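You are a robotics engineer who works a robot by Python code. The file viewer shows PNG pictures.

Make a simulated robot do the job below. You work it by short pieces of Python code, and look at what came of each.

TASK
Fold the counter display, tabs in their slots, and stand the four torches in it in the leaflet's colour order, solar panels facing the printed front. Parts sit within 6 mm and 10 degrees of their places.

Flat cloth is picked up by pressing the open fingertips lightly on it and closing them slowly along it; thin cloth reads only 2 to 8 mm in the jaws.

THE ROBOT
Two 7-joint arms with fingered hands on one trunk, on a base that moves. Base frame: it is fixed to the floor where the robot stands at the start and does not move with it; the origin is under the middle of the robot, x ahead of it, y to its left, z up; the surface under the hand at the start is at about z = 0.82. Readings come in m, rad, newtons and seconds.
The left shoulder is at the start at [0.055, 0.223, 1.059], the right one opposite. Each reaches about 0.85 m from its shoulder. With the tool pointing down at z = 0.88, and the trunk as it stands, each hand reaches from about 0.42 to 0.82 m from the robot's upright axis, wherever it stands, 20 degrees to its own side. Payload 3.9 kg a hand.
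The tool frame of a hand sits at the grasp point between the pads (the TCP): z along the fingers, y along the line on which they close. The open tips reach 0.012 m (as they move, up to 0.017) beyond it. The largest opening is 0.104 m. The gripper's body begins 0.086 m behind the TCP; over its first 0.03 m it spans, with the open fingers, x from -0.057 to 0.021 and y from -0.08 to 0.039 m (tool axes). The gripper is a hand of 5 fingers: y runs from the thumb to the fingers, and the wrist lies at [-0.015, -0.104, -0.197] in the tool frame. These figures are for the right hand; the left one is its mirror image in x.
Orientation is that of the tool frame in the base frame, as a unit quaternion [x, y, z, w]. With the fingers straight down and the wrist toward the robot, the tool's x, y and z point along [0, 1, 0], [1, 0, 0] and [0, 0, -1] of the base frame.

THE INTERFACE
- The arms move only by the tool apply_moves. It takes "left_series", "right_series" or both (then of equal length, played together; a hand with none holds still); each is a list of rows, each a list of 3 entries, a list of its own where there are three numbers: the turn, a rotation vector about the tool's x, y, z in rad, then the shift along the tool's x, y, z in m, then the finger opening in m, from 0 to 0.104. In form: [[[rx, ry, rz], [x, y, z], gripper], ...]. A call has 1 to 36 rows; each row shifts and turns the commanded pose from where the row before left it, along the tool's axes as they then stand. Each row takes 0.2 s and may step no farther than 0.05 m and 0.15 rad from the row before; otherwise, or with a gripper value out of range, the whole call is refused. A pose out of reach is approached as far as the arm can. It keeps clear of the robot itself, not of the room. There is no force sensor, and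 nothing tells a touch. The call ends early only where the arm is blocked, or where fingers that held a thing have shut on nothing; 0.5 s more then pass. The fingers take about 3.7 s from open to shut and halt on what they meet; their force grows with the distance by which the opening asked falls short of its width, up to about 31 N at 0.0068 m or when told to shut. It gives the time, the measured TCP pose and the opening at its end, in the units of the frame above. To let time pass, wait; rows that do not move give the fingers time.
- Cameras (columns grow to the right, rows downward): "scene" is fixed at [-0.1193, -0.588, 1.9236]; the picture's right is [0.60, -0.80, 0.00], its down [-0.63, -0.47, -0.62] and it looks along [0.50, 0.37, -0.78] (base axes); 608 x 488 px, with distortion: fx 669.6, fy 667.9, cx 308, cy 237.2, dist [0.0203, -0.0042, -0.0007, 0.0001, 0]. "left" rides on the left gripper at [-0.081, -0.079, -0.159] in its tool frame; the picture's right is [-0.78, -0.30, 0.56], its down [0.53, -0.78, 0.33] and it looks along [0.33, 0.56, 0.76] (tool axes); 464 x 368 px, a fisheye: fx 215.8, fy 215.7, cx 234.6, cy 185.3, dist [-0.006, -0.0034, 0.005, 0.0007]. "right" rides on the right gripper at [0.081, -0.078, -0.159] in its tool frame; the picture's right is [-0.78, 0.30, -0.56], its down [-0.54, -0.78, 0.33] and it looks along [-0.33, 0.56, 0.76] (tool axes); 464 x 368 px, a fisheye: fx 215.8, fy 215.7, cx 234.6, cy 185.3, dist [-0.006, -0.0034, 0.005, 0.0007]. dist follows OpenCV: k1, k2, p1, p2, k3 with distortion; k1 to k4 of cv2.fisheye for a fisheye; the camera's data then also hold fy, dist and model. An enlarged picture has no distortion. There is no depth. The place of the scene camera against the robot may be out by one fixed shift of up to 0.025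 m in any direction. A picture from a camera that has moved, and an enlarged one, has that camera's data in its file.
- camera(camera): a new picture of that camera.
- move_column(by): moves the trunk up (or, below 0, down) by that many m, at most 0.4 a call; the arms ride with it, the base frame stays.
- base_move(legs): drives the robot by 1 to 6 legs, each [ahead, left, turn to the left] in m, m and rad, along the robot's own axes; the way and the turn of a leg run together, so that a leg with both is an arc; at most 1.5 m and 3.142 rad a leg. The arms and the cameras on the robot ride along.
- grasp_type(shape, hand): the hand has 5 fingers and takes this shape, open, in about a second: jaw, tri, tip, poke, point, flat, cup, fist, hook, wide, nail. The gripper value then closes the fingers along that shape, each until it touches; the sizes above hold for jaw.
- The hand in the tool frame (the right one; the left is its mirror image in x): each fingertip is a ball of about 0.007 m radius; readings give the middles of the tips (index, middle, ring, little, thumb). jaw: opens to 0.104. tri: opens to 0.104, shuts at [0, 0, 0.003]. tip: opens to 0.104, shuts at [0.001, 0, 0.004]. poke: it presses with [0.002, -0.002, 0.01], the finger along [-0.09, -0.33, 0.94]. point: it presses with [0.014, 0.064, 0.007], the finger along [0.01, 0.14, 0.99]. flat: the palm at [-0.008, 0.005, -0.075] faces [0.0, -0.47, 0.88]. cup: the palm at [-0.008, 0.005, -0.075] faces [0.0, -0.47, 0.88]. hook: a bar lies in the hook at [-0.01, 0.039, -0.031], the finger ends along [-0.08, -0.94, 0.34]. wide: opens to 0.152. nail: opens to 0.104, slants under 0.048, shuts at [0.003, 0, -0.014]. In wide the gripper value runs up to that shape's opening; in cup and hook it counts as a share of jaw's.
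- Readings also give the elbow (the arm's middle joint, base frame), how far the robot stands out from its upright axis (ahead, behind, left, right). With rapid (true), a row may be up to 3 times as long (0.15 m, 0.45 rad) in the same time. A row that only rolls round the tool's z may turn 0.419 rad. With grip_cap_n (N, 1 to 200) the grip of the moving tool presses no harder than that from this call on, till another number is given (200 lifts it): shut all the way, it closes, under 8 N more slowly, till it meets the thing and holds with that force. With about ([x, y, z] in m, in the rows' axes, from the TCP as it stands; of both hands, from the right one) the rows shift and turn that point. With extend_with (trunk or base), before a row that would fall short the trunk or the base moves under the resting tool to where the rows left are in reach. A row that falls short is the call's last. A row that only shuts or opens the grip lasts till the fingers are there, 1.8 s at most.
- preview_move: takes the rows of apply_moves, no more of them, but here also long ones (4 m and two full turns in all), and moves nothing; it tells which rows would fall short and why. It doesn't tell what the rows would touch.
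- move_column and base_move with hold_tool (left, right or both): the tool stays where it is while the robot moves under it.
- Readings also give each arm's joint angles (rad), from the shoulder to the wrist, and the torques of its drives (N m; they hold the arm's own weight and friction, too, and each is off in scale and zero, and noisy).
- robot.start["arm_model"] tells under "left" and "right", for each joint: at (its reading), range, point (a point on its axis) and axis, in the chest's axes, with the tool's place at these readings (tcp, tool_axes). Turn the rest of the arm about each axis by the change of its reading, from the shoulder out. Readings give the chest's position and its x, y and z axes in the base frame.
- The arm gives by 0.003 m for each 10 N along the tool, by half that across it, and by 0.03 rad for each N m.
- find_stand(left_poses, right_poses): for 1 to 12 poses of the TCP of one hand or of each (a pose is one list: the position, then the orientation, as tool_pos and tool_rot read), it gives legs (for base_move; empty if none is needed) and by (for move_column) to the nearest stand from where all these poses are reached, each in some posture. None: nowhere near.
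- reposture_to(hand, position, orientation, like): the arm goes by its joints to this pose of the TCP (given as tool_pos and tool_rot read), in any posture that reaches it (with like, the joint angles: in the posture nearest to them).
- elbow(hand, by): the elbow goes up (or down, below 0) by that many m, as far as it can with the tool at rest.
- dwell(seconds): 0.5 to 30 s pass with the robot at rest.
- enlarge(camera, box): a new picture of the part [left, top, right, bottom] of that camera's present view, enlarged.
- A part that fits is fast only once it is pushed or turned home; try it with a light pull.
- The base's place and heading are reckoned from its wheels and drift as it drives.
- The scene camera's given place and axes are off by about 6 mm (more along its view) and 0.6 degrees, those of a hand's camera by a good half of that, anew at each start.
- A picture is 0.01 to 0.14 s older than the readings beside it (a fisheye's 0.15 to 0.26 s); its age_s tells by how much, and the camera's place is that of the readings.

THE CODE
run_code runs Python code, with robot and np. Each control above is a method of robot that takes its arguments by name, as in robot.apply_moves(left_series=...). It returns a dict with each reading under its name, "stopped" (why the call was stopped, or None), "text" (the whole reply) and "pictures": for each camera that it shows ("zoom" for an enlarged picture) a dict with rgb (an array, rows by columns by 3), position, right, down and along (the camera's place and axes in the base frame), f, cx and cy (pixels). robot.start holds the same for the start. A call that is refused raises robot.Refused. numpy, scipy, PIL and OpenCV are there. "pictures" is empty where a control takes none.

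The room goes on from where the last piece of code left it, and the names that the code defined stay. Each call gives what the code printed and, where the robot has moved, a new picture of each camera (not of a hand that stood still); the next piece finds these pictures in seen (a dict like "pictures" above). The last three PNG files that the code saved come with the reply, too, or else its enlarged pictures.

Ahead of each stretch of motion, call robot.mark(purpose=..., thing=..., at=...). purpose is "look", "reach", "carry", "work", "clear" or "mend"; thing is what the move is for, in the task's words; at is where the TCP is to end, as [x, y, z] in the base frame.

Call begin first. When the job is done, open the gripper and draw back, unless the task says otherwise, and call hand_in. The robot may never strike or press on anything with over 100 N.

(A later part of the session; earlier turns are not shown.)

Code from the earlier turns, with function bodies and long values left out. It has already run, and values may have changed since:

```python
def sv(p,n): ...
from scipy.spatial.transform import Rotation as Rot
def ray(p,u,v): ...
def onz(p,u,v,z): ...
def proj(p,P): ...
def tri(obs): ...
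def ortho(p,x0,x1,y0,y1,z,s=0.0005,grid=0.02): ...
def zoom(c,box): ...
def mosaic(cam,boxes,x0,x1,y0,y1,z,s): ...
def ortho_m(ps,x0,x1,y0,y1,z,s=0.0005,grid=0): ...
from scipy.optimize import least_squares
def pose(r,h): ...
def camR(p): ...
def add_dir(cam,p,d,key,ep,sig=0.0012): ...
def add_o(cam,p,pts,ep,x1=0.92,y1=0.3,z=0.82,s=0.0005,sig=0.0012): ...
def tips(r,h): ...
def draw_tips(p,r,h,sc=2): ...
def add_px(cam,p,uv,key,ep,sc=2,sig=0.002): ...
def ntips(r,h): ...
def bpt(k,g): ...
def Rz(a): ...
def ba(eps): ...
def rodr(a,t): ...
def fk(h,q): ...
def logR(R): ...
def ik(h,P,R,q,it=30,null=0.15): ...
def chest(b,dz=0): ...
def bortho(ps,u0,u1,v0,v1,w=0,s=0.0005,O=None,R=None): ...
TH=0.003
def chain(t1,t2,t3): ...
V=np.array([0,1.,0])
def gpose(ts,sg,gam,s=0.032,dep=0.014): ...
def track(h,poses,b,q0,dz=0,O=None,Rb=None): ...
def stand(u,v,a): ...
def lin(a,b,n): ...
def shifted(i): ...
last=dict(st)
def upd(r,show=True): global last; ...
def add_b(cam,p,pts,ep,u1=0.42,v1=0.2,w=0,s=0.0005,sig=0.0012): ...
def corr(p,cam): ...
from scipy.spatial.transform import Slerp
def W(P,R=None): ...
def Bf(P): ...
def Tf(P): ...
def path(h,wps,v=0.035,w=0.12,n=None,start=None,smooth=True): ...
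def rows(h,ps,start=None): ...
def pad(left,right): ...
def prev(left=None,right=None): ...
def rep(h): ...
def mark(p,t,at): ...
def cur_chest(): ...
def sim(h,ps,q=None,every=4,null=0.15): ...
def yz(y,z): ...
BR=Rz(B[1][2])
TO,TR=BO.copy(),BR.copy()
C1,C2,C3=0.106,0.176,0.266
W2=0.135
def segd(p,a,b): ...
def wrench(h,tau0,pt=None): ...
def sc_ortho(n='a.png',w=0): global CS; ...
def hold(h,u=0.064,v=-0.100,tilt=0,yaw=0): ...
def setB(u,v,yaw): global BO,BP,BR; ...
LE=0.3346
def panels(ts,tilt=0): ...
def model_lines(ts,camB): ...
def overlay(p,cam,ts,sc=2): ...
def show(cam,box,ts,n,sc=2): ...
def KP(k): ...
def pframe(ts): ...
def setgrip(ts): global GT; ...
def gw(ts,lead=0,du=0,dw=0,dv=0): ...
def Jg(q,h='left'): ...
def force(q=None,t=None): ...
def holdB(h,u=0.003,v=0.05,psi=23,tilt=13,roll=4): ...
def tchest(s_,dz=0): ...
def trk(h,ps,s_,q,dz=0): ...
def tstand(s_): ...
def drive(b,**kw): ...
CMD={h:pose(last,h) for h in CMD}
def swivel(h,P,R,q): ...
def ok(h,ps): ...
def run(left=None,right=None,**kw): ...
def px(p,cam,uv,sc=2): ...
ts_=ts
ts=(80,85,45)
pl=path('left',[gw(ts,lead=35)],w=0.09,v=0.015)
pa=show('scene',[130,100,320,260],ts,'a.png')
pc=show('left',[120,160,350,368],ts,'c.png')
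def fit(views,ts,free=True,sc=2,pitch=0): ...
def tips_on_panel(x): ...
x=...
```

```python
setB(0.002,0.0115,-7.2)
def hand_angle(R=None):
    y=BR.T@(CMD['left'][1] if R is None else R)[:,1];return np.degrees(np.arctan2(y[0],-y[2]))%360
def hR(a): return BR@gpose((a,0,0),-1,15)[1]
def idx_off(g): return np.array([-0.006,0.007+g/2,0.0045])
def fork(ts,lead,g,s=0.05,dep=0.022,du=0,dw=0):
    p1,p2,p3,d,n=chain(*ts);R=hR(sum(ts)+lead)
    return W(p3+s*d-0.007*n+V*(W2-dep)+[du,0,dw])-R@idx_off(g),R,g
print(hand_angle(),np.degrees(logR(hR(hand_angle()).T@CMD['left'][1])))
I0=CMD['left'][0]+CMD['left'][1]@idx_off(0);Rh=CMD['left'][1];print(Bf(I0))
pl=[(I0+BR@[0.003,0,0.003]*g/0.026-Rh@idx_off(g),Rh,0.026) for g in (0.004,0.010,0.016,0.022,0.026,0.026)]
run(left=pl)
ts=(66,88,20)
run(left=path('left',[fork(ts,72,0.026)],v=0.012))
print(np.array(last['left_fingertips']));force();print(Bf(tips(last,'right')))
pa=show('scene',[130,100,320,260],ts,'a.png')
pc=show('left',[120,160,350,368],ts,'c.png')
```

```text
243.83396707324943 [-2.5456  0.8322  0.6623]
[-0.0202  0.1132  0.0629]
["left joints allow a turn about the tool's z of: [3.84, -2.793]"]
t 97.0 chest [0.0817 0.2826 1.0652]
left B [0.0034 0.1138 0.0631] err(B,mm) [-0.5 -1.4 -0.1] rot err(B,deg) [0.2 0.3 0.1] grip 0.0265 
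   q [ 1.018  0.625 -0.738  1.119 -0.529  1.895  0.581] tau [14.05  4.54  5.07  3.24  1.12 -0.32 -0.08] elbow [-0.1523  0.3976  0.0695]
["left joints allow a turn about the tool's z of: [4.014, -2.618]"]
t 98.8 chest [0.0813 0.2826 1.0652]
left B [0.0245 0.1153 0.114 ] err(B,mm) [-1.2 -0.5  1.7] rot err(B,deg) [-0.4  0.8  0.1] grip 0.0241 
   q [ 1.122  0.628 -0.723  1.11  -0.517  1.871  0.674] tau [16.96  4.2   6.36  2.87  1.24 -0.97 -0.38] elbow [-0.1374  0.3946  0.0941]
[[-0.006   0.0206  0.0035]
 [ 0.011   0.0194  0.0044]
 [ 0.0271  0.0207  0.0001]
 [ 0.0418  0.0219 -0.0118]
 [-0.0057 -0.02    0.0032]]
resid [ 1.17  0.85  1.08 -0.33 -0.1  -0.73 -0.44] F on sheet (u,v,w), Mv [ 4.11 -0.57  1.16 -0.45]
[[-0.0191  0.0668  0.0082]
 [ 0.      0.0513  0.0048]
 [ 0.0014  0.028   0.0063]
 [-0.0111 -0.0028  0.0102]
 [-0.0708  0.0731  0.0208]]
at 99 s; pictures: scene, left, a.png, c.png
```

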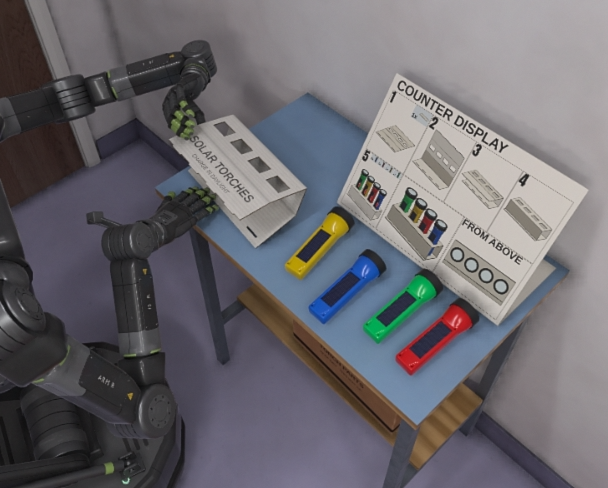

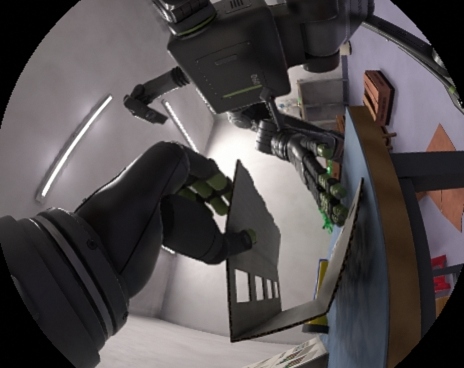

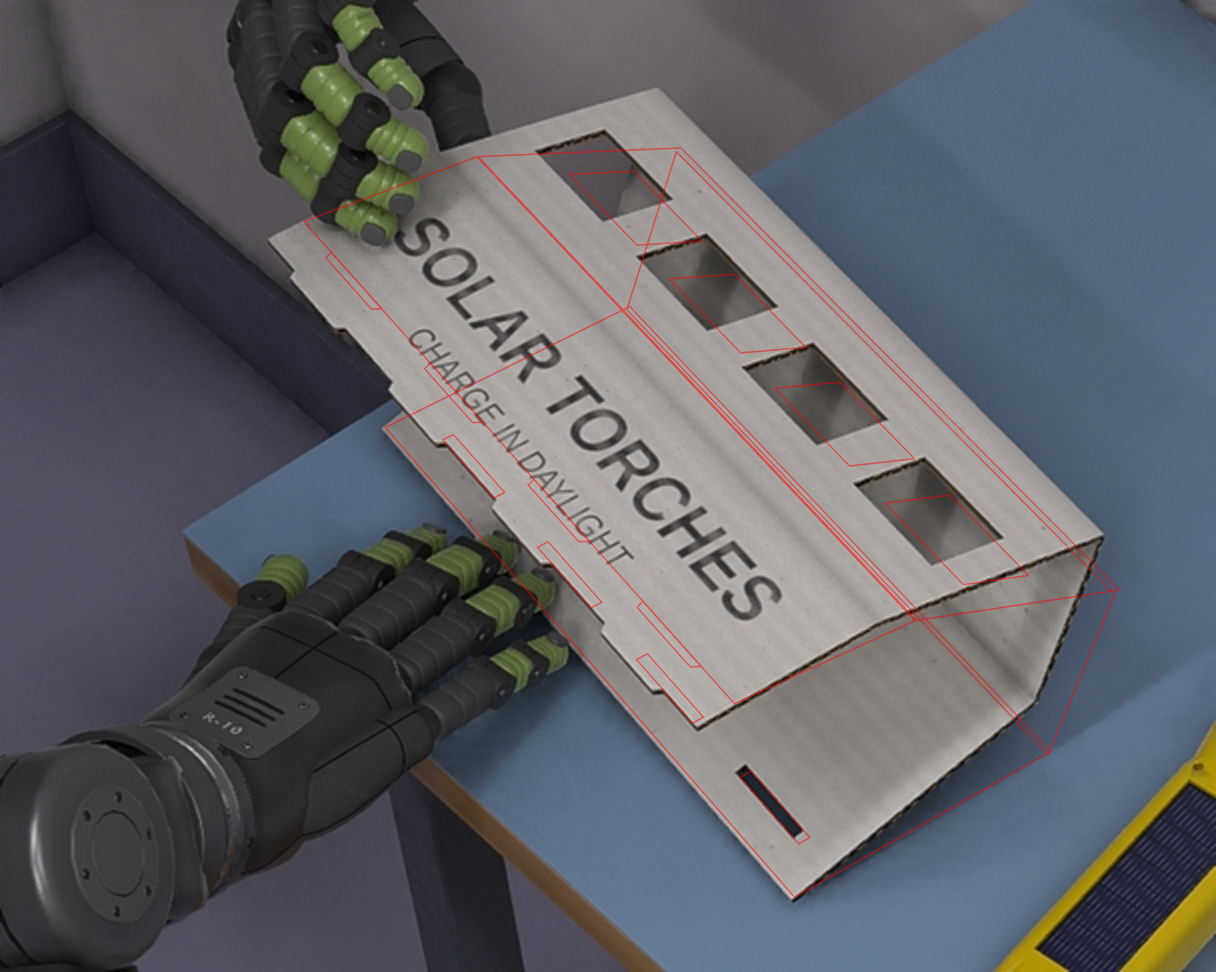

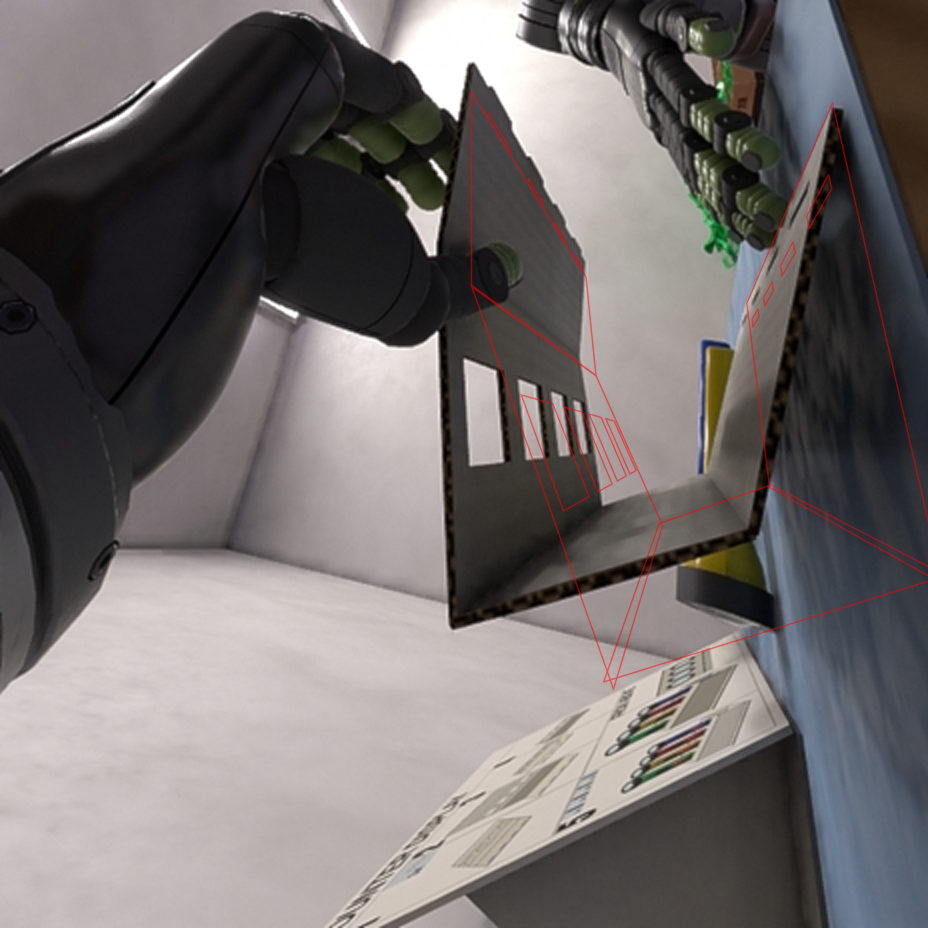

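```python
print(Bf(tips(last,'left')))
def th_off(g): return np.array([-0.005,-0.007-g/2,0.003])
def forkT(u,w,a,g,dep=0.022):
    R=hR(a);return W([u,W2-dep,w])-R@th_off(g),R,g
ts=(55,98,55)
pl=path('left',[forkT(0.058,0.096,258,0.026),forkT(0.070,0.087,275,0.026)],v=0.01,w=0.08)
if ok('left',pl):run(left=pl)
print(np.array(last['left_fingertips']),Bf(tips(last,'left')));force();print(Bf(tips(last,'right')))
pa=show('scene',[130,100,320,260],ts,'a.png')
pc=show('left',[140,140,380,368],ts,'c.png')
```

```text
[[0.003  0.1134 0.1166]
 [0.0109 0.1083 0.1308]
 [0.0167 0.1084 0.1465]
 [0.0228 0.1162 0.1626]
 [0.04   0.1136 0.0999]]
sim left 0.0 [ 1.27  0.7  -0.92  1.14 -0.7   1.81  0.18]
["left joints allow a turn about the tool's z of: [3.142, -6.109]"]
t 100.8 chest [0.0821 0.2825 1.0652]
left B [0.0506 0.1137 0.0901] err(B,mm) [ 1.  -0.9 -0.7] rot err(B,deg) [0.  0.2 0.1] grip 0.0277 
   q [ 1.178  0.641 -0.719  1.145 -0.822  1.871  0.253] tau [15.39  4.19  5.23  3.13  1.12 -0.35 -0.02] elbow [-0.1336  0.396   0.1088]
[[-0.006   0.0206  0.0035]
 [ 0.011   0.0194  0.0044]
 [ 0.0271  0.0207  0.0001]
 [ 0.0418  0.0219 -0.0118]
 [ 0.0005 -0.0212  0.0032]] [[0.0306 0.1119 0.0817]
 [0.0304 0.1066 0.0979]
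 [0.0277 0.1066 0.1144]
 [0.0251 0.1143 0.1315]
 [0.0717 0.1106 0.0916]]
resid [-0.59  1.13 -0.24  0.11 -0.29 -0.07 -0.07] F on sheet (u,v,w), Mv [ 0.73  0.33 -0.84 -0.14]
[[-0.0191  0.0671  0.0055]
 [-0.0005  0.0509  0.0015]
 [-0.0006  0.0272  0.0036]
 [-0.0111 -0.0025  0.0077]
 [-0.0708  0.0735  0.0185]]
at 101 s; pictures: scene, left, a.png, c.png
```

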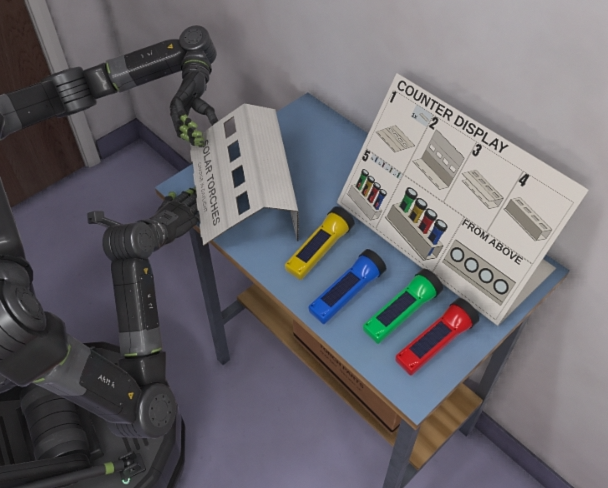

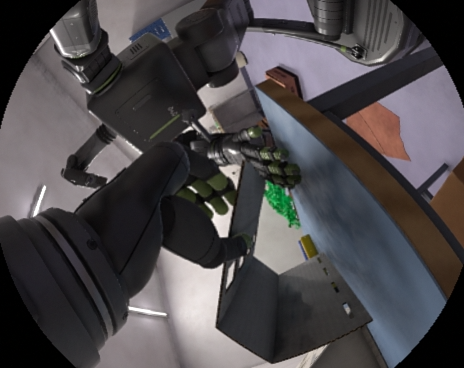

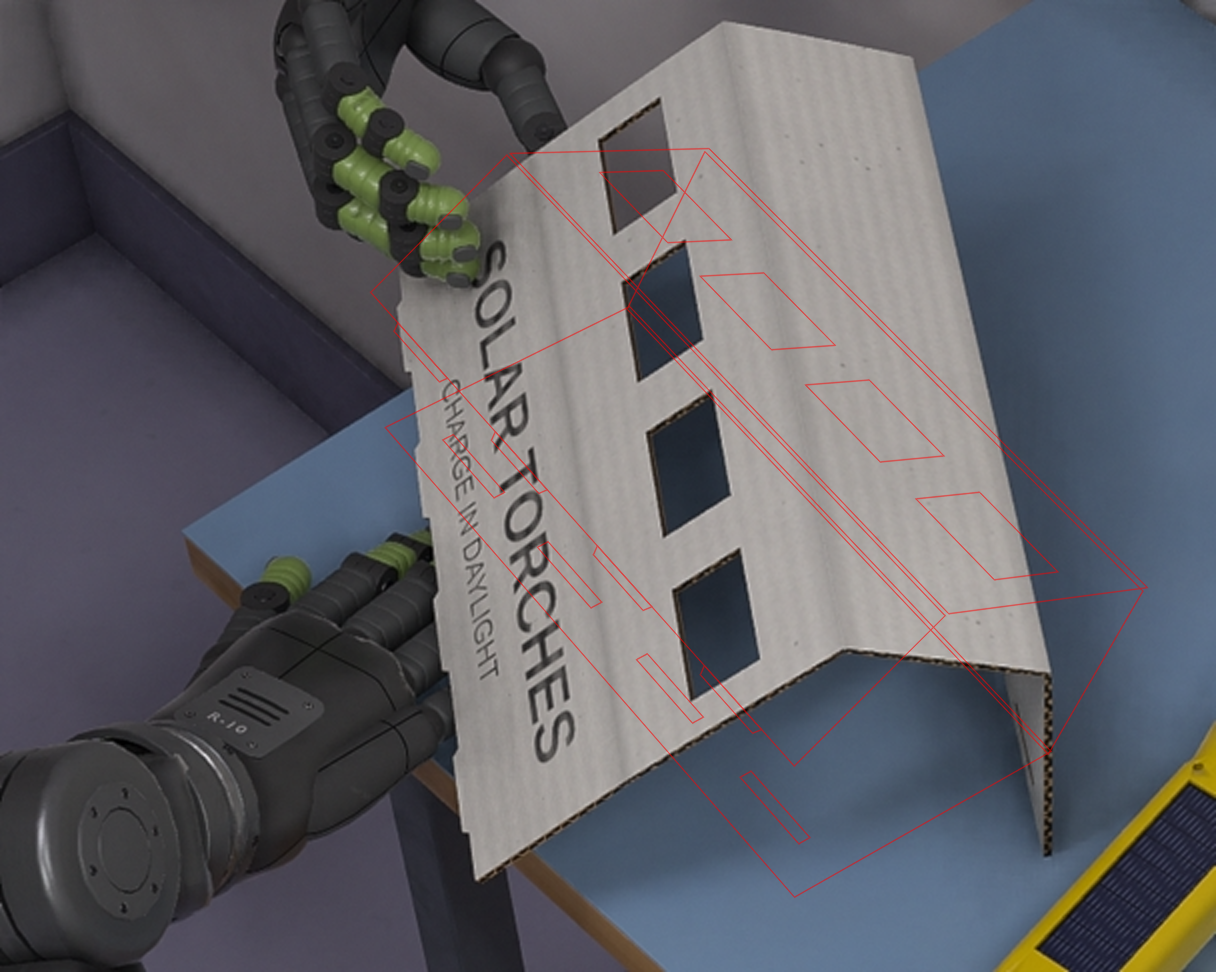

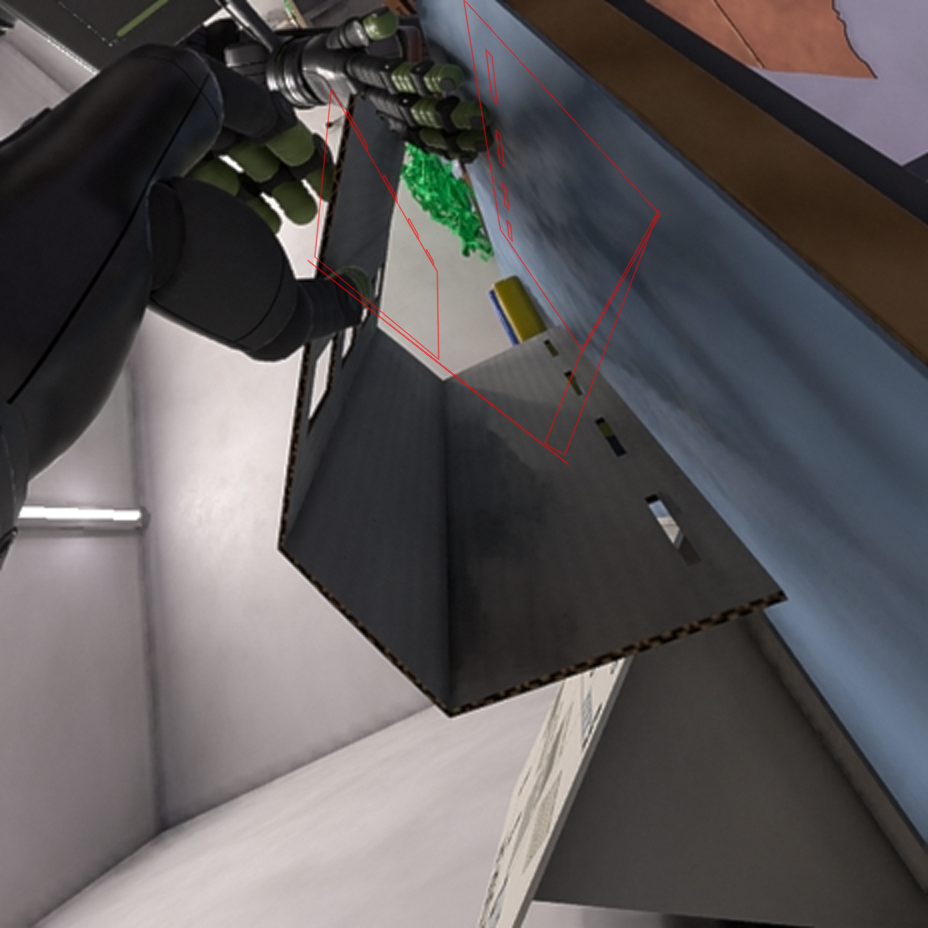

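```python
BP=(0.15,-0.03,-35)
x=fit([(pa,'scene',{(0,-W2,0):(1047,855),(C1,-W2,0):(1047,675),(C1,W2,0):(913,58),'FR':(476,881),'h3':(637,166),'h0':(717,624),(C2+0.0001,-W2):(846,649),(C2+0.0001,W2):(723,20)}),
 (pc,'left',{(C2,W2,0):(283,547),(C1,W2,0):(451,712),(0,W2,0):(783,596),(C1,-W2,0):(444,380),(C2,-W2,0):(378,329),'s2':(611,437),'s0':(551,348)})],(65,55,3),pitch=-90)
tips_on_panel(x)
def allpts(x):
    O=x[:3];R=Rot.from_euler('xyz',x[3:6],degrees=True).as_matrix();f=panels(x[6:])
    return np.array([[O+R@f(u,v,0)[0] for v in(W2,-W2)] for u in(0,C1,C2,C3,LE)])
print(allpts(x).reshape(5,6));print(Tf(tips(last,'left')))
pb=show('right',[170,0,464,260],None,'b.png')
```

```text
uvw [ 0.1332 -0.0539  0.0091] roll,pitch,yaw [-84.46 -95.13  51.51] angles [65.8 60.1  4.4] rms 0.86
s,depth,n (mm)
 [[ 34.4  31.3  -7.2]
 [ 21.9  34.7 -18.4]
 [ 12.9  34.4 -32.4]
 [  6.4  27.1 -48.7]
 [  0.5  13.8  11.1]
 [ 16.5  20.3  -1.6]]
[[ 0.2075  0.0582  0.0212  0.0613 -0.1675 -0.0029]
 [ 0.2016  0.0508  0.1267  0.0554 -0.1749  0.1027]
 [ 0.1465  0.0835  0.1547  0.0003 -0.1422  0.1307]
 [ 0.0883  0.1269  0.1014 -0.0579 -0.0988  0.0774]
 [ 0.0469  0.1584  0.0567 -0.0993 -0.0673  0.0327]]
[[0.0464 0.1187 0.0817]
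 [0.0456 0.1135 0.0979]
 [0.0429 0.1138 0.1144]
 [0.0412 0.1217 0.1315]
 [0.087  0.1122 0.0916]]
at 101 s; pictures: b.png
```

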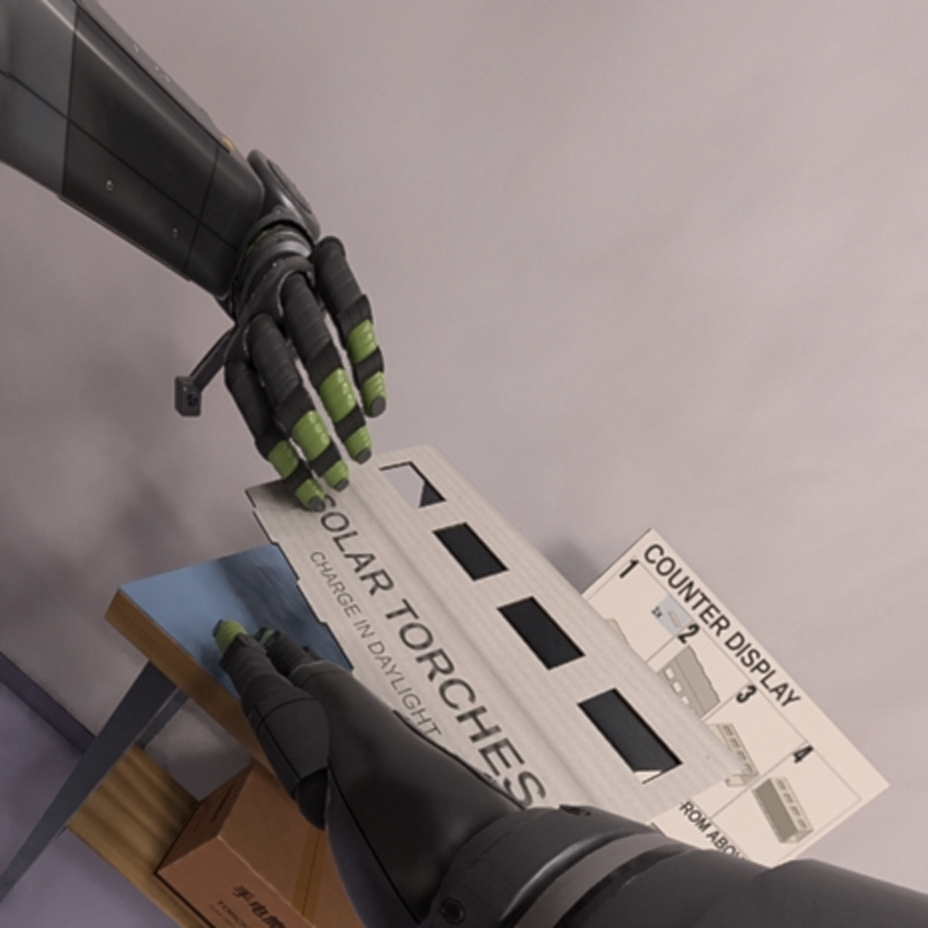

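```python
Rb=TR@Rot.from_euler('xyz',x[3:6],degrees=True).as_matrix();p1,p2,p3,d,n=chain(*x[6:]);yo=-Rb@n
P0,R0=CMD['left'];ax=np.cross(R0[:,1],yo);ang=np.arctan2(np.linalg.norm(ax),R0[:,1]@yo);ax/=np.linalg.norm(ax)
R1=rodr(ax,ang)@R0;print('ang',np.degrees(ang),'gam',np.degrees(np.arctan2(R1[:,2]@Rb@d,-R1[:,2]@Rb@V)))
T0=P0+R0@[0,-0.0212,0.003]
cp,cr=cur_chest()
for gam in (-25,-15,-5,5,15):
    R1=Rb@gpose(x[6:],-1,gam)[1];P1=T0-R1@[0,-0.007,0.003]
    q,e,mg,pts=ik('left',cr.T@(P1-cp),cr.T@R1,last['left_joint angles'],null=0.03)
    print(gam,q.round(2),round(e,3),'wrist',Tf(cr@pts[5]+cp),'cam',Tf(P1+R1@[-0.081,-0.079,-0.159]),'thumbbase',Tf(P1+R1@[-0.01,-0.068,-0.08]))
```

```text
ang 56.59884140623402 gam -1.167736876166047
-25 [ 1.1   0.38 -0.75  0.57 -0.13  1.98  0.76] 0.03 wrist [ 0.2023  0.2744 -0.0115] cam [ 0.1038  0.2513 -0.0448] thumbbase [0.1338 0.1749 0.0235]
-15 [ 1.2   0.37 -0.84  0.44 -0.18  1.98  0.81] 0.08 wrist [0.2195 0.282  0.0093] cam [ 0.1293  0.2605 -0.0286] thumbbase [0.1452 0.1744 0.0326]
-5 [ 1.24  0.39 -0.88  0.49 -0.24  1.98  0.88] 0.092 wrist [0.2268 0.2762 0.0374] cam [ 0.1548  0.2645 -0.0104] thumbbase [0.1559 0.1715 0.042 ]
5 [ 1.3   0.36 -0.89  0.46 -0.33  1.92  0.96] 0.14 wrist [0.2366 0.2617 0.068 ] cam [0.1794 0.2634 0.0093] thumbbase [0.1655 0.1663 0.0516]
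15 [ 1.36  0.35 -0.93  0.46 -0.39  1.9   1.02] 0.175 wrist [0.2426 0.2513 0.0947] cam [0.2026 0.257  0.0298] thumbbase [0.1739 0.159  0.061 ]
at 101 s; pictures: none, as the robot has not moved
```

```python
Cn=TO+TR@allpts(x)[0,1]
for dl in (0,4,8):
  for dy in (0,8,16):
    for gam in (-15,0):
        R1=Rz(np.radians(dl+dy))@Rb@gpose(x[6:]+[0,0,6],-1,gam)[1];T1=Cn+Rz(np.radians(dl))@(T0-Cn)+[0,0,0.002*dl];P1=T1-R1@[0,-0.007,0.003]
        q,e,mg,pts=ik('left',cr.T@(P1-cp),cr.T@R1,last['left_joint angles'],null=0.03)
        Rn=Rz(np.radians(dl))@Rb
        print(dl,dy,gam,q.round(2),round(e,3),'true gam',round(np.degrees(np.arctan2(R1[:,2]@Rn@d,-R1[:,2]@Rn@V))),'mis',round(np.degrees(np.arccos(-R1[:,1]@Rn@n))),Tf(T1))
```

```text
0 0 -15 [ 1.33  0.23 -0.86  0.08 -0.23  1.98  0.67] 0.168 true gam -15 mis 6 [0.0862 0.1135 0.0919]
0 0 0 [ 1.29  0.37 -0.89  0.48 -0.33  1.95  0.82] 0.127 true gam 0 mis 6 [0.0862 0.1135 0.0919]
0 8 -15 [ 1.17  0.41 -0.84  0.56 -0.18  1.98  0.65] 0.041 true gam -21 mis 8 [0.0862 0.1135 0.0919]
0 8 0 [ 1.43  0.21 -1.    0.06 -0.3   1.98  0.66] 0.16 true gam -6 mis 8 [0.0862 0.1135 0.0919]
0 16 -15 [ 1.02  0.5  -0.68  0.83 -0.25  1.86  0.65] 0.0 true gam -27 mis 12 [0.0862 0.1135 0.0919]
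0 16 0 [ 1.23  0.46 -0.9   0.62 -0.27  1.98  0.72] 0.025 true gam -12 mis 12 [0.0862 0.1135 0.0919]
4 0 -15 [ 1.13  0.45 -0.83  0.69 -0.16  1.98  0.7 ] 0.032 true gam -15 mis 6 [0.0666 0.1145 0.0999]
4 0 0 [ 1.36  0.32 -1.02  0.27 -0.25  1.98  0.72] 0.151 true gam 0 mis 6 [0.0666 0.1145 0.0999]
4 8 -15 [ 1.    0.52 -0.69  0.91 -0.23  1.86  0.69] 0.0 true gam -21 mis 8 [0.0666 0.1145 0.0999]
4 8 0 [ 1.21  0.49 -0.91  0.73 -0.25  1.98  0.76] 0.022 true gam -6 mis 8 [0.0666 0.1145 0.0999]
4 16 -15 [ 0.9   0.59 -0.63  1.09 -0.24  1.68  0.64] 0.0 true gam -27 mis 12 [0.0666 0.1145 0.0999]
4 16 0 [ 1.08  0.57 -0.76  0.95 -0.31  1.84  0.78] 0.0 true gam -12 mis 12 [0.0666 0.1145 0.0999]
8 0 -15 [ 0.99  0.54 -0.7   0.99 -0.21  1.87  0.72] 0.0 true gam -15 mis 6 [0.0469 0.1142 0.1079]
8 0 0 [ 1.19  0.51 -0.91  0.83 -0.23  1.98  0.8 ] 0.019 true gam 0 mis 6 [0.0469 0.1142 0.1079]
8 8 -15 [ 0.89  0.61 -0.64  1.15 -0.22  1.69  0.67] 0.0 true gam -21 mis 8 [0.0469 0.1142 0.1079]
8 8 0 [ 1.07  0.58 -0.77  1.02 -0.29  1.85  0.81] 0.0 true gam -6 mis 8 [0.0469 0.1142 0.1079]
8 16 -15 [ 0.78  0.66 -0.58  1.3  -0.23  1.52  0.61] 0.0 true gam -27 mis 12 [0.0469 0.1142 0.1079]
8 16 0 [ 0.97  0.66 -0.7   1.18 -0.31  1.67  0.79] 0.0 true gam -12 mis 12 [0.0469 0.1142 0.1079]
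at 101 s; pictures: none, as the robot has not moved
```

```python
dl,dy,gam=5,12,-2
R1=Rz(np.radians(dl+dy))@Rb@gpose(x[6:]+[0,0,6],-1,gam)[1];T1=Cn+Rz(np.radians(dl))@(T0-Cn)+[0,0,0.002*dl]
sl=Slerp([0,1],Rot.from_matrix([R0,R1]));pl=[]
for s,g in zip([0.05,0.15,0.27,0.39,0.51,0.63,0.75,0.86,0.95,1,1],[0.026,0.026,0.022,0.018,0.018,0.014,0.014,0.014,0.014,0.014,0.014]):
    R=sl(s).as_matrix();pl.append((T0+(T1-T0)*s-R@[0,-0.0075-g/2,0.003],R,g))
mark('mend','counter display tab panel',pl[-1][0])
if ok('left',pl):run(left=pl+[pl[-1][:2]+(0.0,)]*3)
print(np.array(last['left_fingertips']))
pa=show('scene',[130,80,330,260],None,'a.png')
pc=show('left',[100,140,340,368],None,'c.png')
```

```text
sim left 0.0 [ 1.11  0.62 -0.89  0.99 -0.19  1.82  0.72]
["left joints allow a turn about the tool's z of: [4.189, -2.618]"]
t 104.6 chest [0.0819 0.2825 1.0652]
left B [0.0367 0.1124 0.1121] err(B,mm) [ 0.7 -1.1  0.1] rot err(B,deg) [-0.  -0.2  0.1] grip 0.0 
   q [ 1.038  0.567 -0.691  1.005 -0.323  1.838  0.812] tau [15.03  3.71  4.64  3.32  0.94 -0.4  -0.02] elbow [-0.1456  0.377   0.0703]
[[-0.0064  0.005   0.0036]
 [ 0.0098 -0.0017  0.0005]
 [ 0.0271 -0.0007 -0.0001]
 [ 0.042   0.0009 -0.0128]
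 [-0.0013  0.0021 -0.0015]]
at 105 s; pictures: scene, left, a.png, c.png
```

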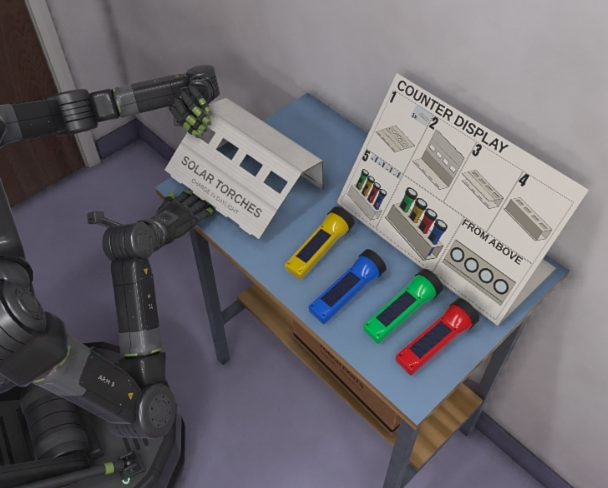

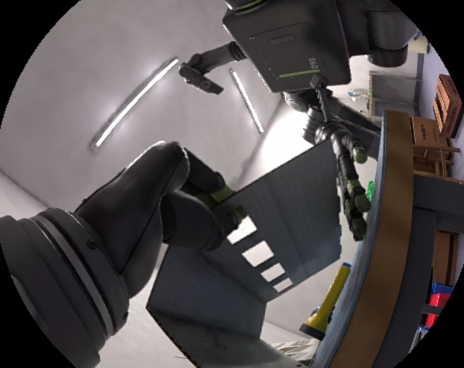

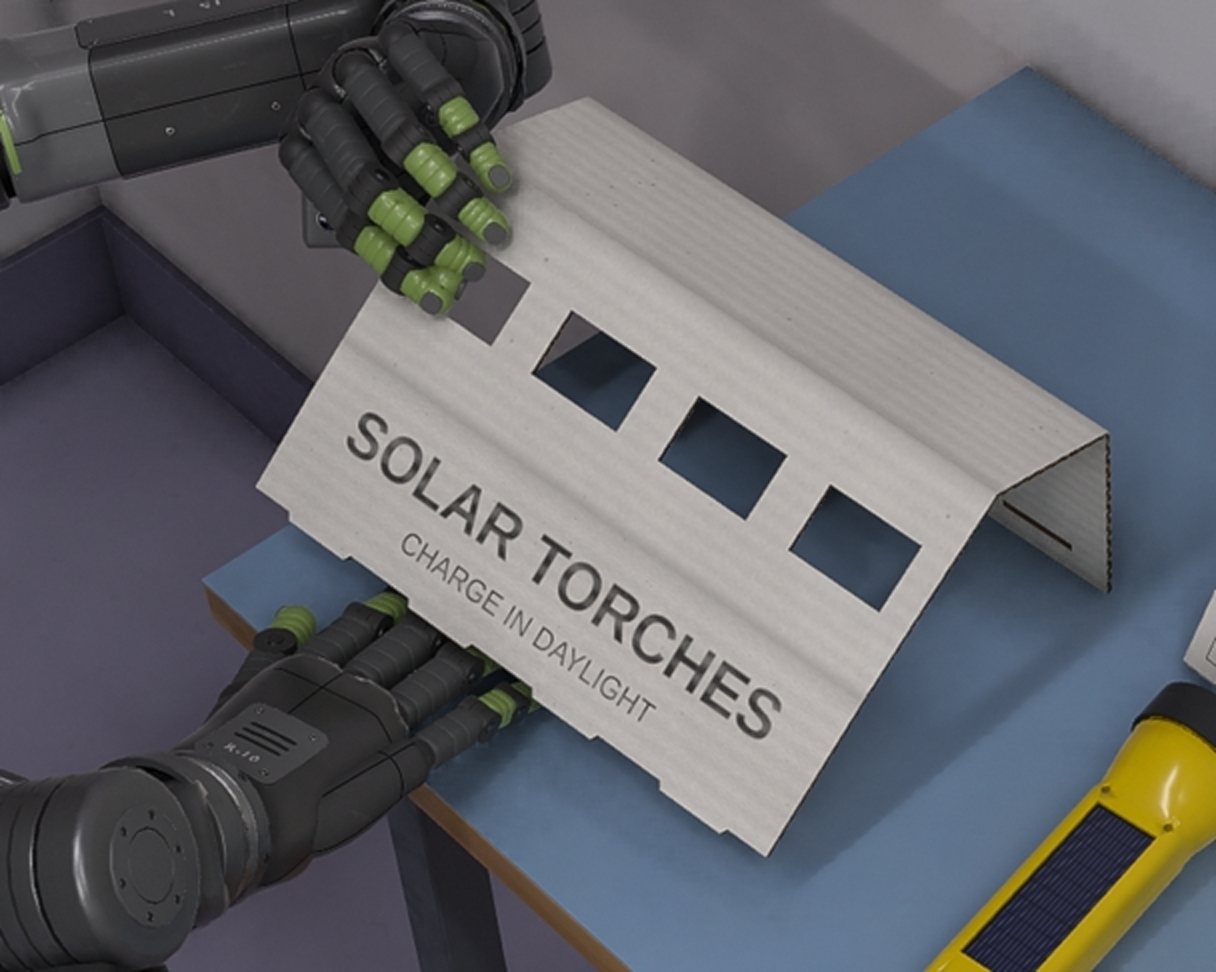

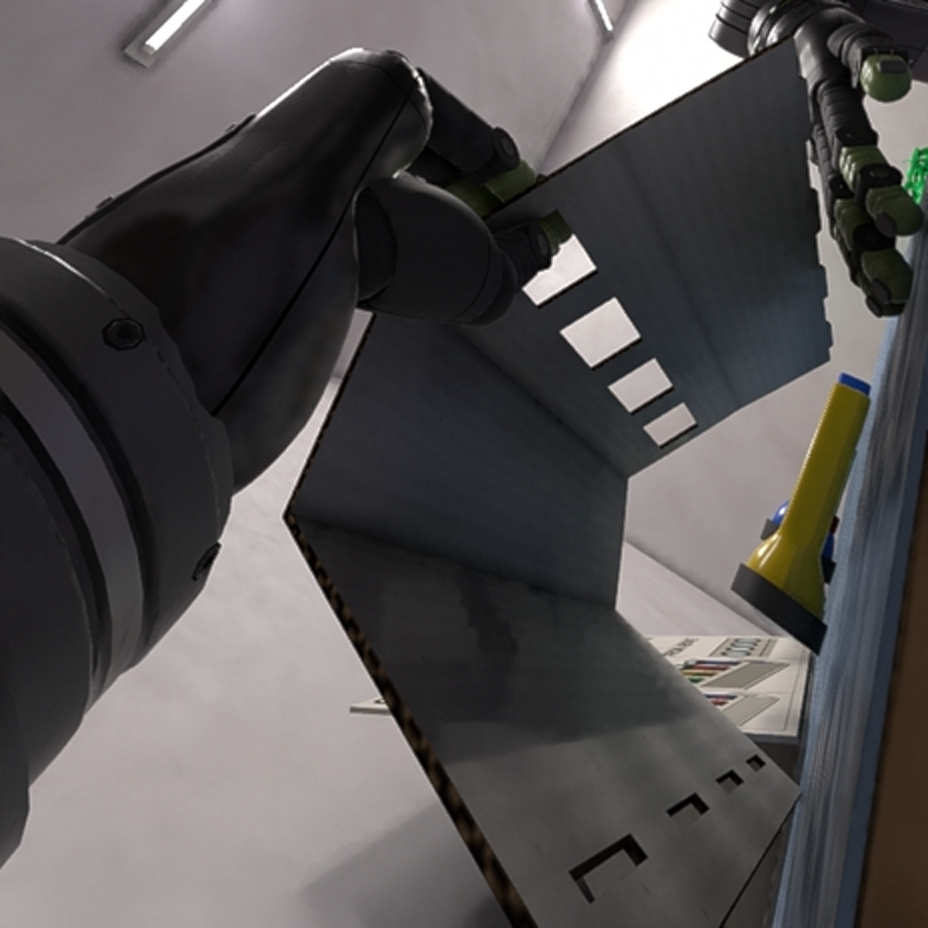

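```python
BP=(0.17,0.03,8)
x=fit([(pa,'scene',{(0,-W2,0):(1109,591),(C1,-W2,0):(1107,437),(C1,W2,0):(587,99),'FR':(767,857),'FL':(256,486),'h2':(594,371),'h0':(856,548),(C2+0.0001,-W2):(997,492)}),
 (pc,'left',{(C1,W2,0):(288,516),(0,-W2,0):(801,792),(C1,-W2,0):(616,610),(C2,-W2,0):(628,477),'s2':(688,809),'s3':(609,868),'h2':(600,333),'FR':(830,360)})],(65,60,3),pitch=-100)
tips_on_panel(x);print(allpts(x).reshape(5,6));print(Tf(tips(last,'left')))
def tips_on_top(x):
    O=TO+TR@x[:3];R=TR@Rot.from_euler('xyz',x[3:6],degrees=True).as_matrix();p1,p2,p3,d,n=chain(x[6],x[7],0)
    t=(np.vstack([tips(last,'left'),pose(last,'left')[0]])-O)@R-p2
    print('from crease 2, depth, n (mm)\n',np.c_[t@d,W2-t[:,1],t@n].round(4)*1000);print('tool axes in (d,V,n) rows',(np.stack([d,V,n])@R.T@pose(last,'left')[1]).T)
tips_on_top(x)
pb=show('right',[200,60,400,260],None,'b.png')
pd=show('left',[205,180,275,250],None,'c.png')
```

```text
uvw [0.1812 0.0327 0.0056] roll,pitch,yaw [-28.04 -98.42  34.58] angles [64.6 53.2  5.8] rms 0.84
s,depth,n (mm)
 [[-34.7  28.1  -0.4]
 [-51.7  30.9   4.2]
 [-68.3  34.2   0.7]
 [-85.9  25.5  -0.2]
 [-41.3  25.4   2.8]
 [-42.3  27.6   4.3]]
[[ 0.1667  0.1666  0.0151  0.1986 -0.1008 -0.0035]
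 [ 0.154   0.1578  0.1199  0.1858 -0.1096  0.1013]
 [ 0.088   0.1485  0.1414  0.1199 -0.119   0.1228]
 [ 0.0147  0.1433  0.0894  0.0466 -0.1241  0.0709]
 [-0.037   0.1403  0.0444 -0.0051 -0.1272  0.0258]]
[[0.0439 0.117  0.1106]
 [0.06   0.1156 0.1181]
 [0.0706 0.1126 0.1315]
 [0.0823 0.1219 0.1443]
 [0.0506 0.1204 0.1127]]
from crease 2, depth, n (mm)
 [[55.5 28.1 -3.9]
 [38.1 30.9 -1. ]
 [21.9 34.2 -6.3]
 [ 4.5 25.5 -8.9]
 [48.7 25.4 -1.4]
 [47.5 27.6 -0. ]]
tool axes in (d,V,n) rows [[-0.9372 -0.2386 -0.2546]
 [ 0.1874  0.2714 -0.944 ]
 [ 0.2944 -0.9324 -0.2097]]
at 105 s; pictures: b.png, c.png
```

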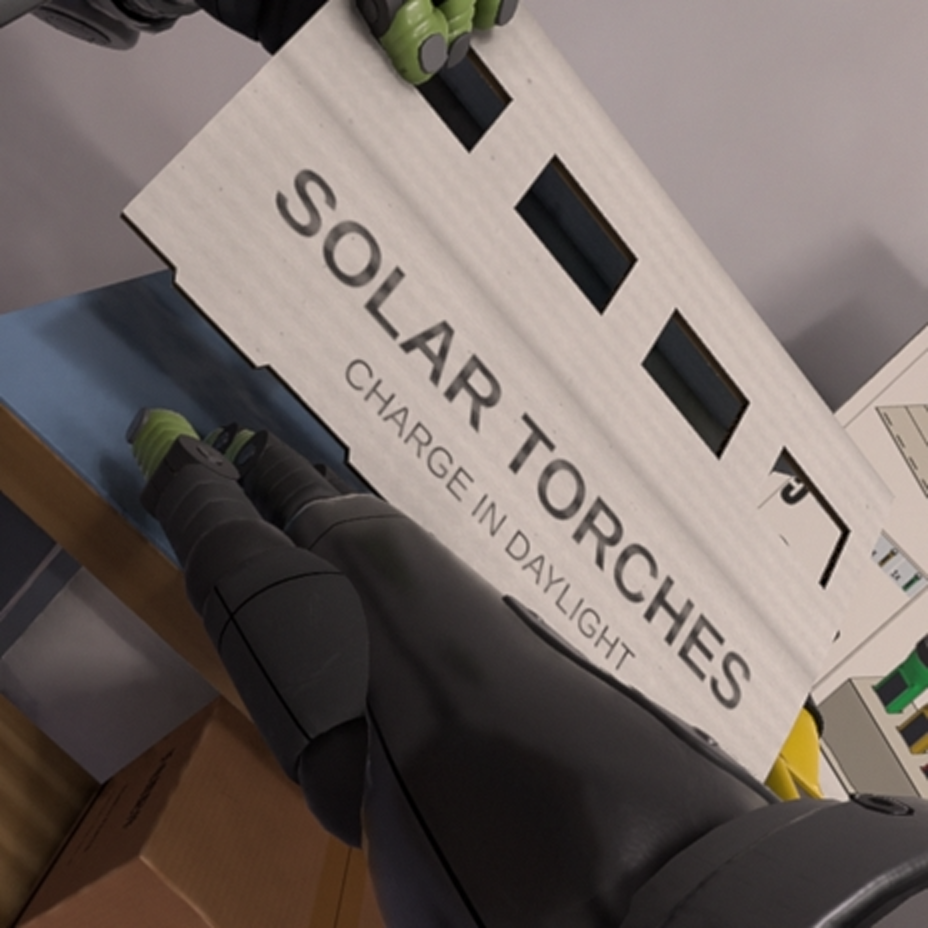

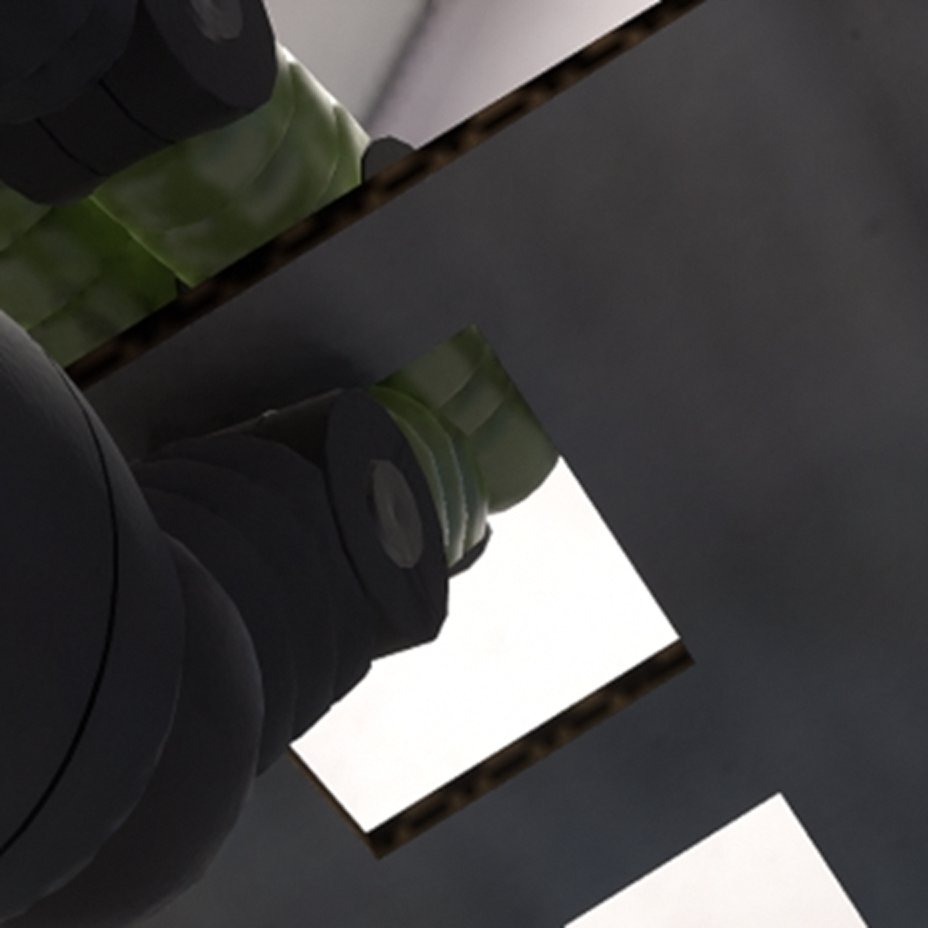

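```python
tsr=x[6:].copy();Ob=TO+TR@x[:3];Rb=TR@Rot.from_euler('xyz',x[3:6],degrees=True).as_matrix()
P0,R0=pose(last,'left');Gp=Rb.T@(P0-Ob);GRr=Rb.T@R0;print(Gp)
pts_b=np.array([panels(tsr)(u,v,-1)[0] for u in(0,C1,C2,C3,LE) for v in(W2,-W2)])
Rf=TR.copy();Pf=TO+TR@([-0.005,0.005,0]+Gp);sl=Slerp([0,1],Rot.from_matrix([Rb,Rf]));wp=[]
for s in np.linspace(0,1,13)[1:]:
    R=sl(s).as_matrix();P=P0+(Pf-P0)*s
    P[2]=TO[2]-TH+min(0.012,0.08*s)-((pts_b-Gp)@R.T)[:,2].min();wp.append((P,R@GRr))
    print(Tf(P).round(3),Tf(P+(pts_b-Gp)@R.T)[[0,1,8,9]].round(3).tolist())
pl=path('left',wp,w=0.1,v=0.02)
Pr0,Rr0=CMD['right']
pr=path('right',[(Pr0+[0,0,0.022],Rr0,None,0.008),(Pr0+TR@[-0.07,-0.01,0.03],Rr0,None,0.02),(Pr0+TR@[-0.085,-0.03,0.04],Rz(0.25)@Rr0,None,0.02)])
sim('right',pr,null=0.03);sim('left',pl,null=0.03)
```

```text
[0.1138 0.1074 0.1038]
[0.057 0.118 0.136] [[0.158, 0.165, 0.023], [0.187, -0.103, 0.004], [-0.042, 0.139, 0.082], [-0.013, -0.129, 0.063]]
[0.062 0.117 0.155] [[0.146, 0.162, 0.029], [0.171, -0.106, 0.009], [-0.044, 0.138, 0.116], [-0.018, -0.13, 0.096]]
[0.067 0.117 0.166] [[0.132, 0.16, 0.029], [0.154, -0.108, 0.009], [-0.043, 0.138, 0.142], [-0.022, -0.131, 0.122]]
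[0.071 0.116 0.174] [[0.117, 0.158, 0.028], [0.135, -0.111, 0.009], [-0.041, 0.137, 0.165], [-0.023, -0.132, 0.146]]
[0.076 0.116 0.179] [[0.101, 0.155, 0.027], [0.116, -0.114, 0.009], [-0.036, 0.137, 0.185], [-0.021, -0.132, 0.167]]
[0.081 0.115 0.18 ] [[0.084, 0.153, 0.026], [0.096, -0.117, 0.009], [-0.03, 0.137, 0.202], [-0.018, -0.132, 0.185]]
[0.085 0.115 0.177] [[0.067, 0.15, 0.024], [0.076, -0.119, 0.009], [-0.021, 0.137, 0.214], [-0.012, -0.132, 0.199]]
[0.09  0.114 0.171] [[0.05, 0.148, 0.021], [0.057, -0.122, 0.009], [-0.01, 0.137, 0.222], [-0.003, -0.132, 0.21]]
[0.095 0.114 0.162] [[0.034, 0.146, 0.019], [0.039, -0.124, 0.009], [0.003, 0.138, 0.226], [0.007, -0.132, 0.217]]
[0.099 0.113 0.149] [[0.02, 0.144, 0.016], [0.022, -0.126, 0.009], [0.018, 0.138, 0.226], [0.02, -0.131, 0.219]]
[0.104 0.113 0.134] [[0.006, 0.142, 0.012], [0.007, -0.128, 0.009], [0.034, 0.139, 0.221], [0.035, -0.131, 0.217]]
[0.109 0.112 0.116] [[-0.005, 0.14, 0.009], [-0.005, -0.13, 0.009], [0.052, 0.14, 0.211], [0.052, -0.13, 0.211]]
0 [ 0.55  0.27 -0.9   2.27  0.16 -1.46  0.56] 0.0 elbow [-0.37 -0.22 -0.05] wrist [-0.22 -0.02  0.12]
4 [ 0.59  0.3  -0.94  2.39  0.17 -1.56  0.63] 0.0 elbow [-0.37 -0.24 -0.05] wrist [-0.25 -0.03  0.14]
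6 [ 0.55  0.35 -0.98  2.48  0.13 -1.62  0.67] 0.0155 elbow [-0.38 -0.25 -0.05] wrist [-0.28 -0.03  0.14]
7 [ 0.56  0.43 -0.95  2.48  0.25 -1.56  0.63] 0.0331 elbow [-0.39 -0.27 -0.04] wrist [-0.27 -0.05  0.14]
8 [ 0.59  0.52 -0.9   2.48  0.42 -1.46  0.57] 0.0414 elbow [-0.39 -0.3  -0.02] wrist [-0.26 -0.08  0.14]
9 [ 0.61  0.57 -0.88  2.48  0.5  -1.42  0.54] 0.0429 elbow [-0.4  -0.31 -0.01] wrist [-0.26 -0.09  0.14]
0 [ 1.05  0.57 -0.7   1.   -0.29  1.83  0.85] 0.0 elbow [-0.09  0.41  0.07] wrist [0.19 0.29 0.07]
4 [ 0.99  0.59 -0.7   1.1  -0.04  1.6   1.11] 0.0 elbow [-0.1   0.42  0.06] wrist [0.17 0.29 0.06]
8 [ 0.88  0.62 -0.68  1.24  0.15  1.34  1.27] 0.0 elbow [-0.13  0.43  0.04] wrist [0.14 0.28 0.04]
12 [ 0.74  0.65 -0.66  1.4   0.33  1.07  1.35] 0.0 elbow [-0.15  0.45  0.02] wrist [0.09 0.27 0.01]
16 [ 0.59  0.65 -0.63  1.53  0.53  0.83  1.38] 0.0 elbow [-0.19  0.46 -0.  ] wrist [ 0.05  0.27 -0.02]
18 [ 0.54  0.65 -0.62  1.56  0.6   0.74  1.39] 0.0 elbow [-0.2   0.46 -0.01] wrist [ 0.03  0.26 -0.03]
at 105 s; pictures: none, as the robot has not moved
```

```python
setB(-0.005,0.005,0)
print(Tf(wp[-1][0]+wp[-1][1]@[-0.081,-0.079,-0.159]),Bf(tips(last,'right'))[1])
pr=path('right',[(Pr0+[0,0,0.022],Rr0,None,0.008),holdB(0.012,u=-0.035,v=0.05,psi=30,tilt=10),holdB(0.03,u=-0.065,v=0.02,psi=58,tilt=6)],v=0.025)
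sim('right',pr,null=0.03)
pr=[CMD['right']+(0.104,)]*2+pr
mark('mend','counter display blank',wp[-1][0])
if ok('right',pr) and ok('left',pl): run(left=pl,right=pr)
print(np.array(last['left_fingertips']))
pa=show('scene',[140,60,350,260],tsr,'a.png')
pc=show('left',[100,140,340,368],tsr,'c.png')
```

```text
[-0.0115  0.2585  0.0683] [0.0127 0.0584 0.0014]
0 [ 0.55  0.27 -0.91  2.27  0.16 -1.46  0.56] 0.0 elbow [-0.37 -0.22 -0.05] wrist [-0.22 -0.02  0.12]
4 [ 0.64  0.39 -0.87  2.38  0.41 -1.49  0.53] 0.0 elbow [-0.36 -0.27 -0.03] wrist [-0.23 -0.06  0.15]
8 [ 0.83  0.7  -0.77  2.31  1.12 -1.29  0.11] 0.0 elbow [-0.37 -0.36  0.04] wrist [-0.2  -0.15  0.18]
10 [ 0.91  0.77 -0.77  2.23  1.36 -1.28 -0.11] 0.0 elbow [-0.37 -0.38  0.07] wrist [-0.18 -0.18  0.19]
sim right 0.0 [ 0.92  0.78 -0.78  2.23  1.36 -1.27 -0.11]
sim left 0.0 [ 0.54  0.65 -0.62  1.56  0.6   0.74  1.39]
["left joints allow a turn about the tool's z of: [5.236, -1.222]", "right joints allow a turn about the tool's z of: [1.222, -3.316]"]
t 109.8 chest [0.0829 0.282  1.0658]
left B [0.1135 0.1064 0.1162] err(B,mm) [-0.3 -0.9  0.5] rot err(B,deg) [ 0.1  0.  -0. ] grip 0.0 
   q [ 0.503  0.614 -0.546  1.574  0.511  0.716  1.447] tau [10.58  5.61  5.28  5.52  0.18  0.75 -0.14] elbow [-0.2014  0.4483 -0.0156]
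right B [-0.1301 -0.0616  0.0067] err(B,mm) [ 0.2 -0.2 -1.4] rot err(B,deg) [ 0.2 -0.   0.2] grip 0.0957 
   q [ 0.763  0.63  -0.576  2.236  1.29  -1.459 -0.157] tau [10.15  3.47  5.34  2.74  0.14  0.88  0.15] elbow [-0.3668 -0.3457  0.0259]
[[-0.0071  0.0059  0.0043]
 [ 0.0097 -0.0006 -0.0001]
 [ 0.026  -0.0007 -0.0019]
 [ 0.0425  0.0042 -0.0129]
 [ 0.0001  0.0032 -0.0011]]
at 110 s; pictures: scene, right, left, a.png, c.png
```

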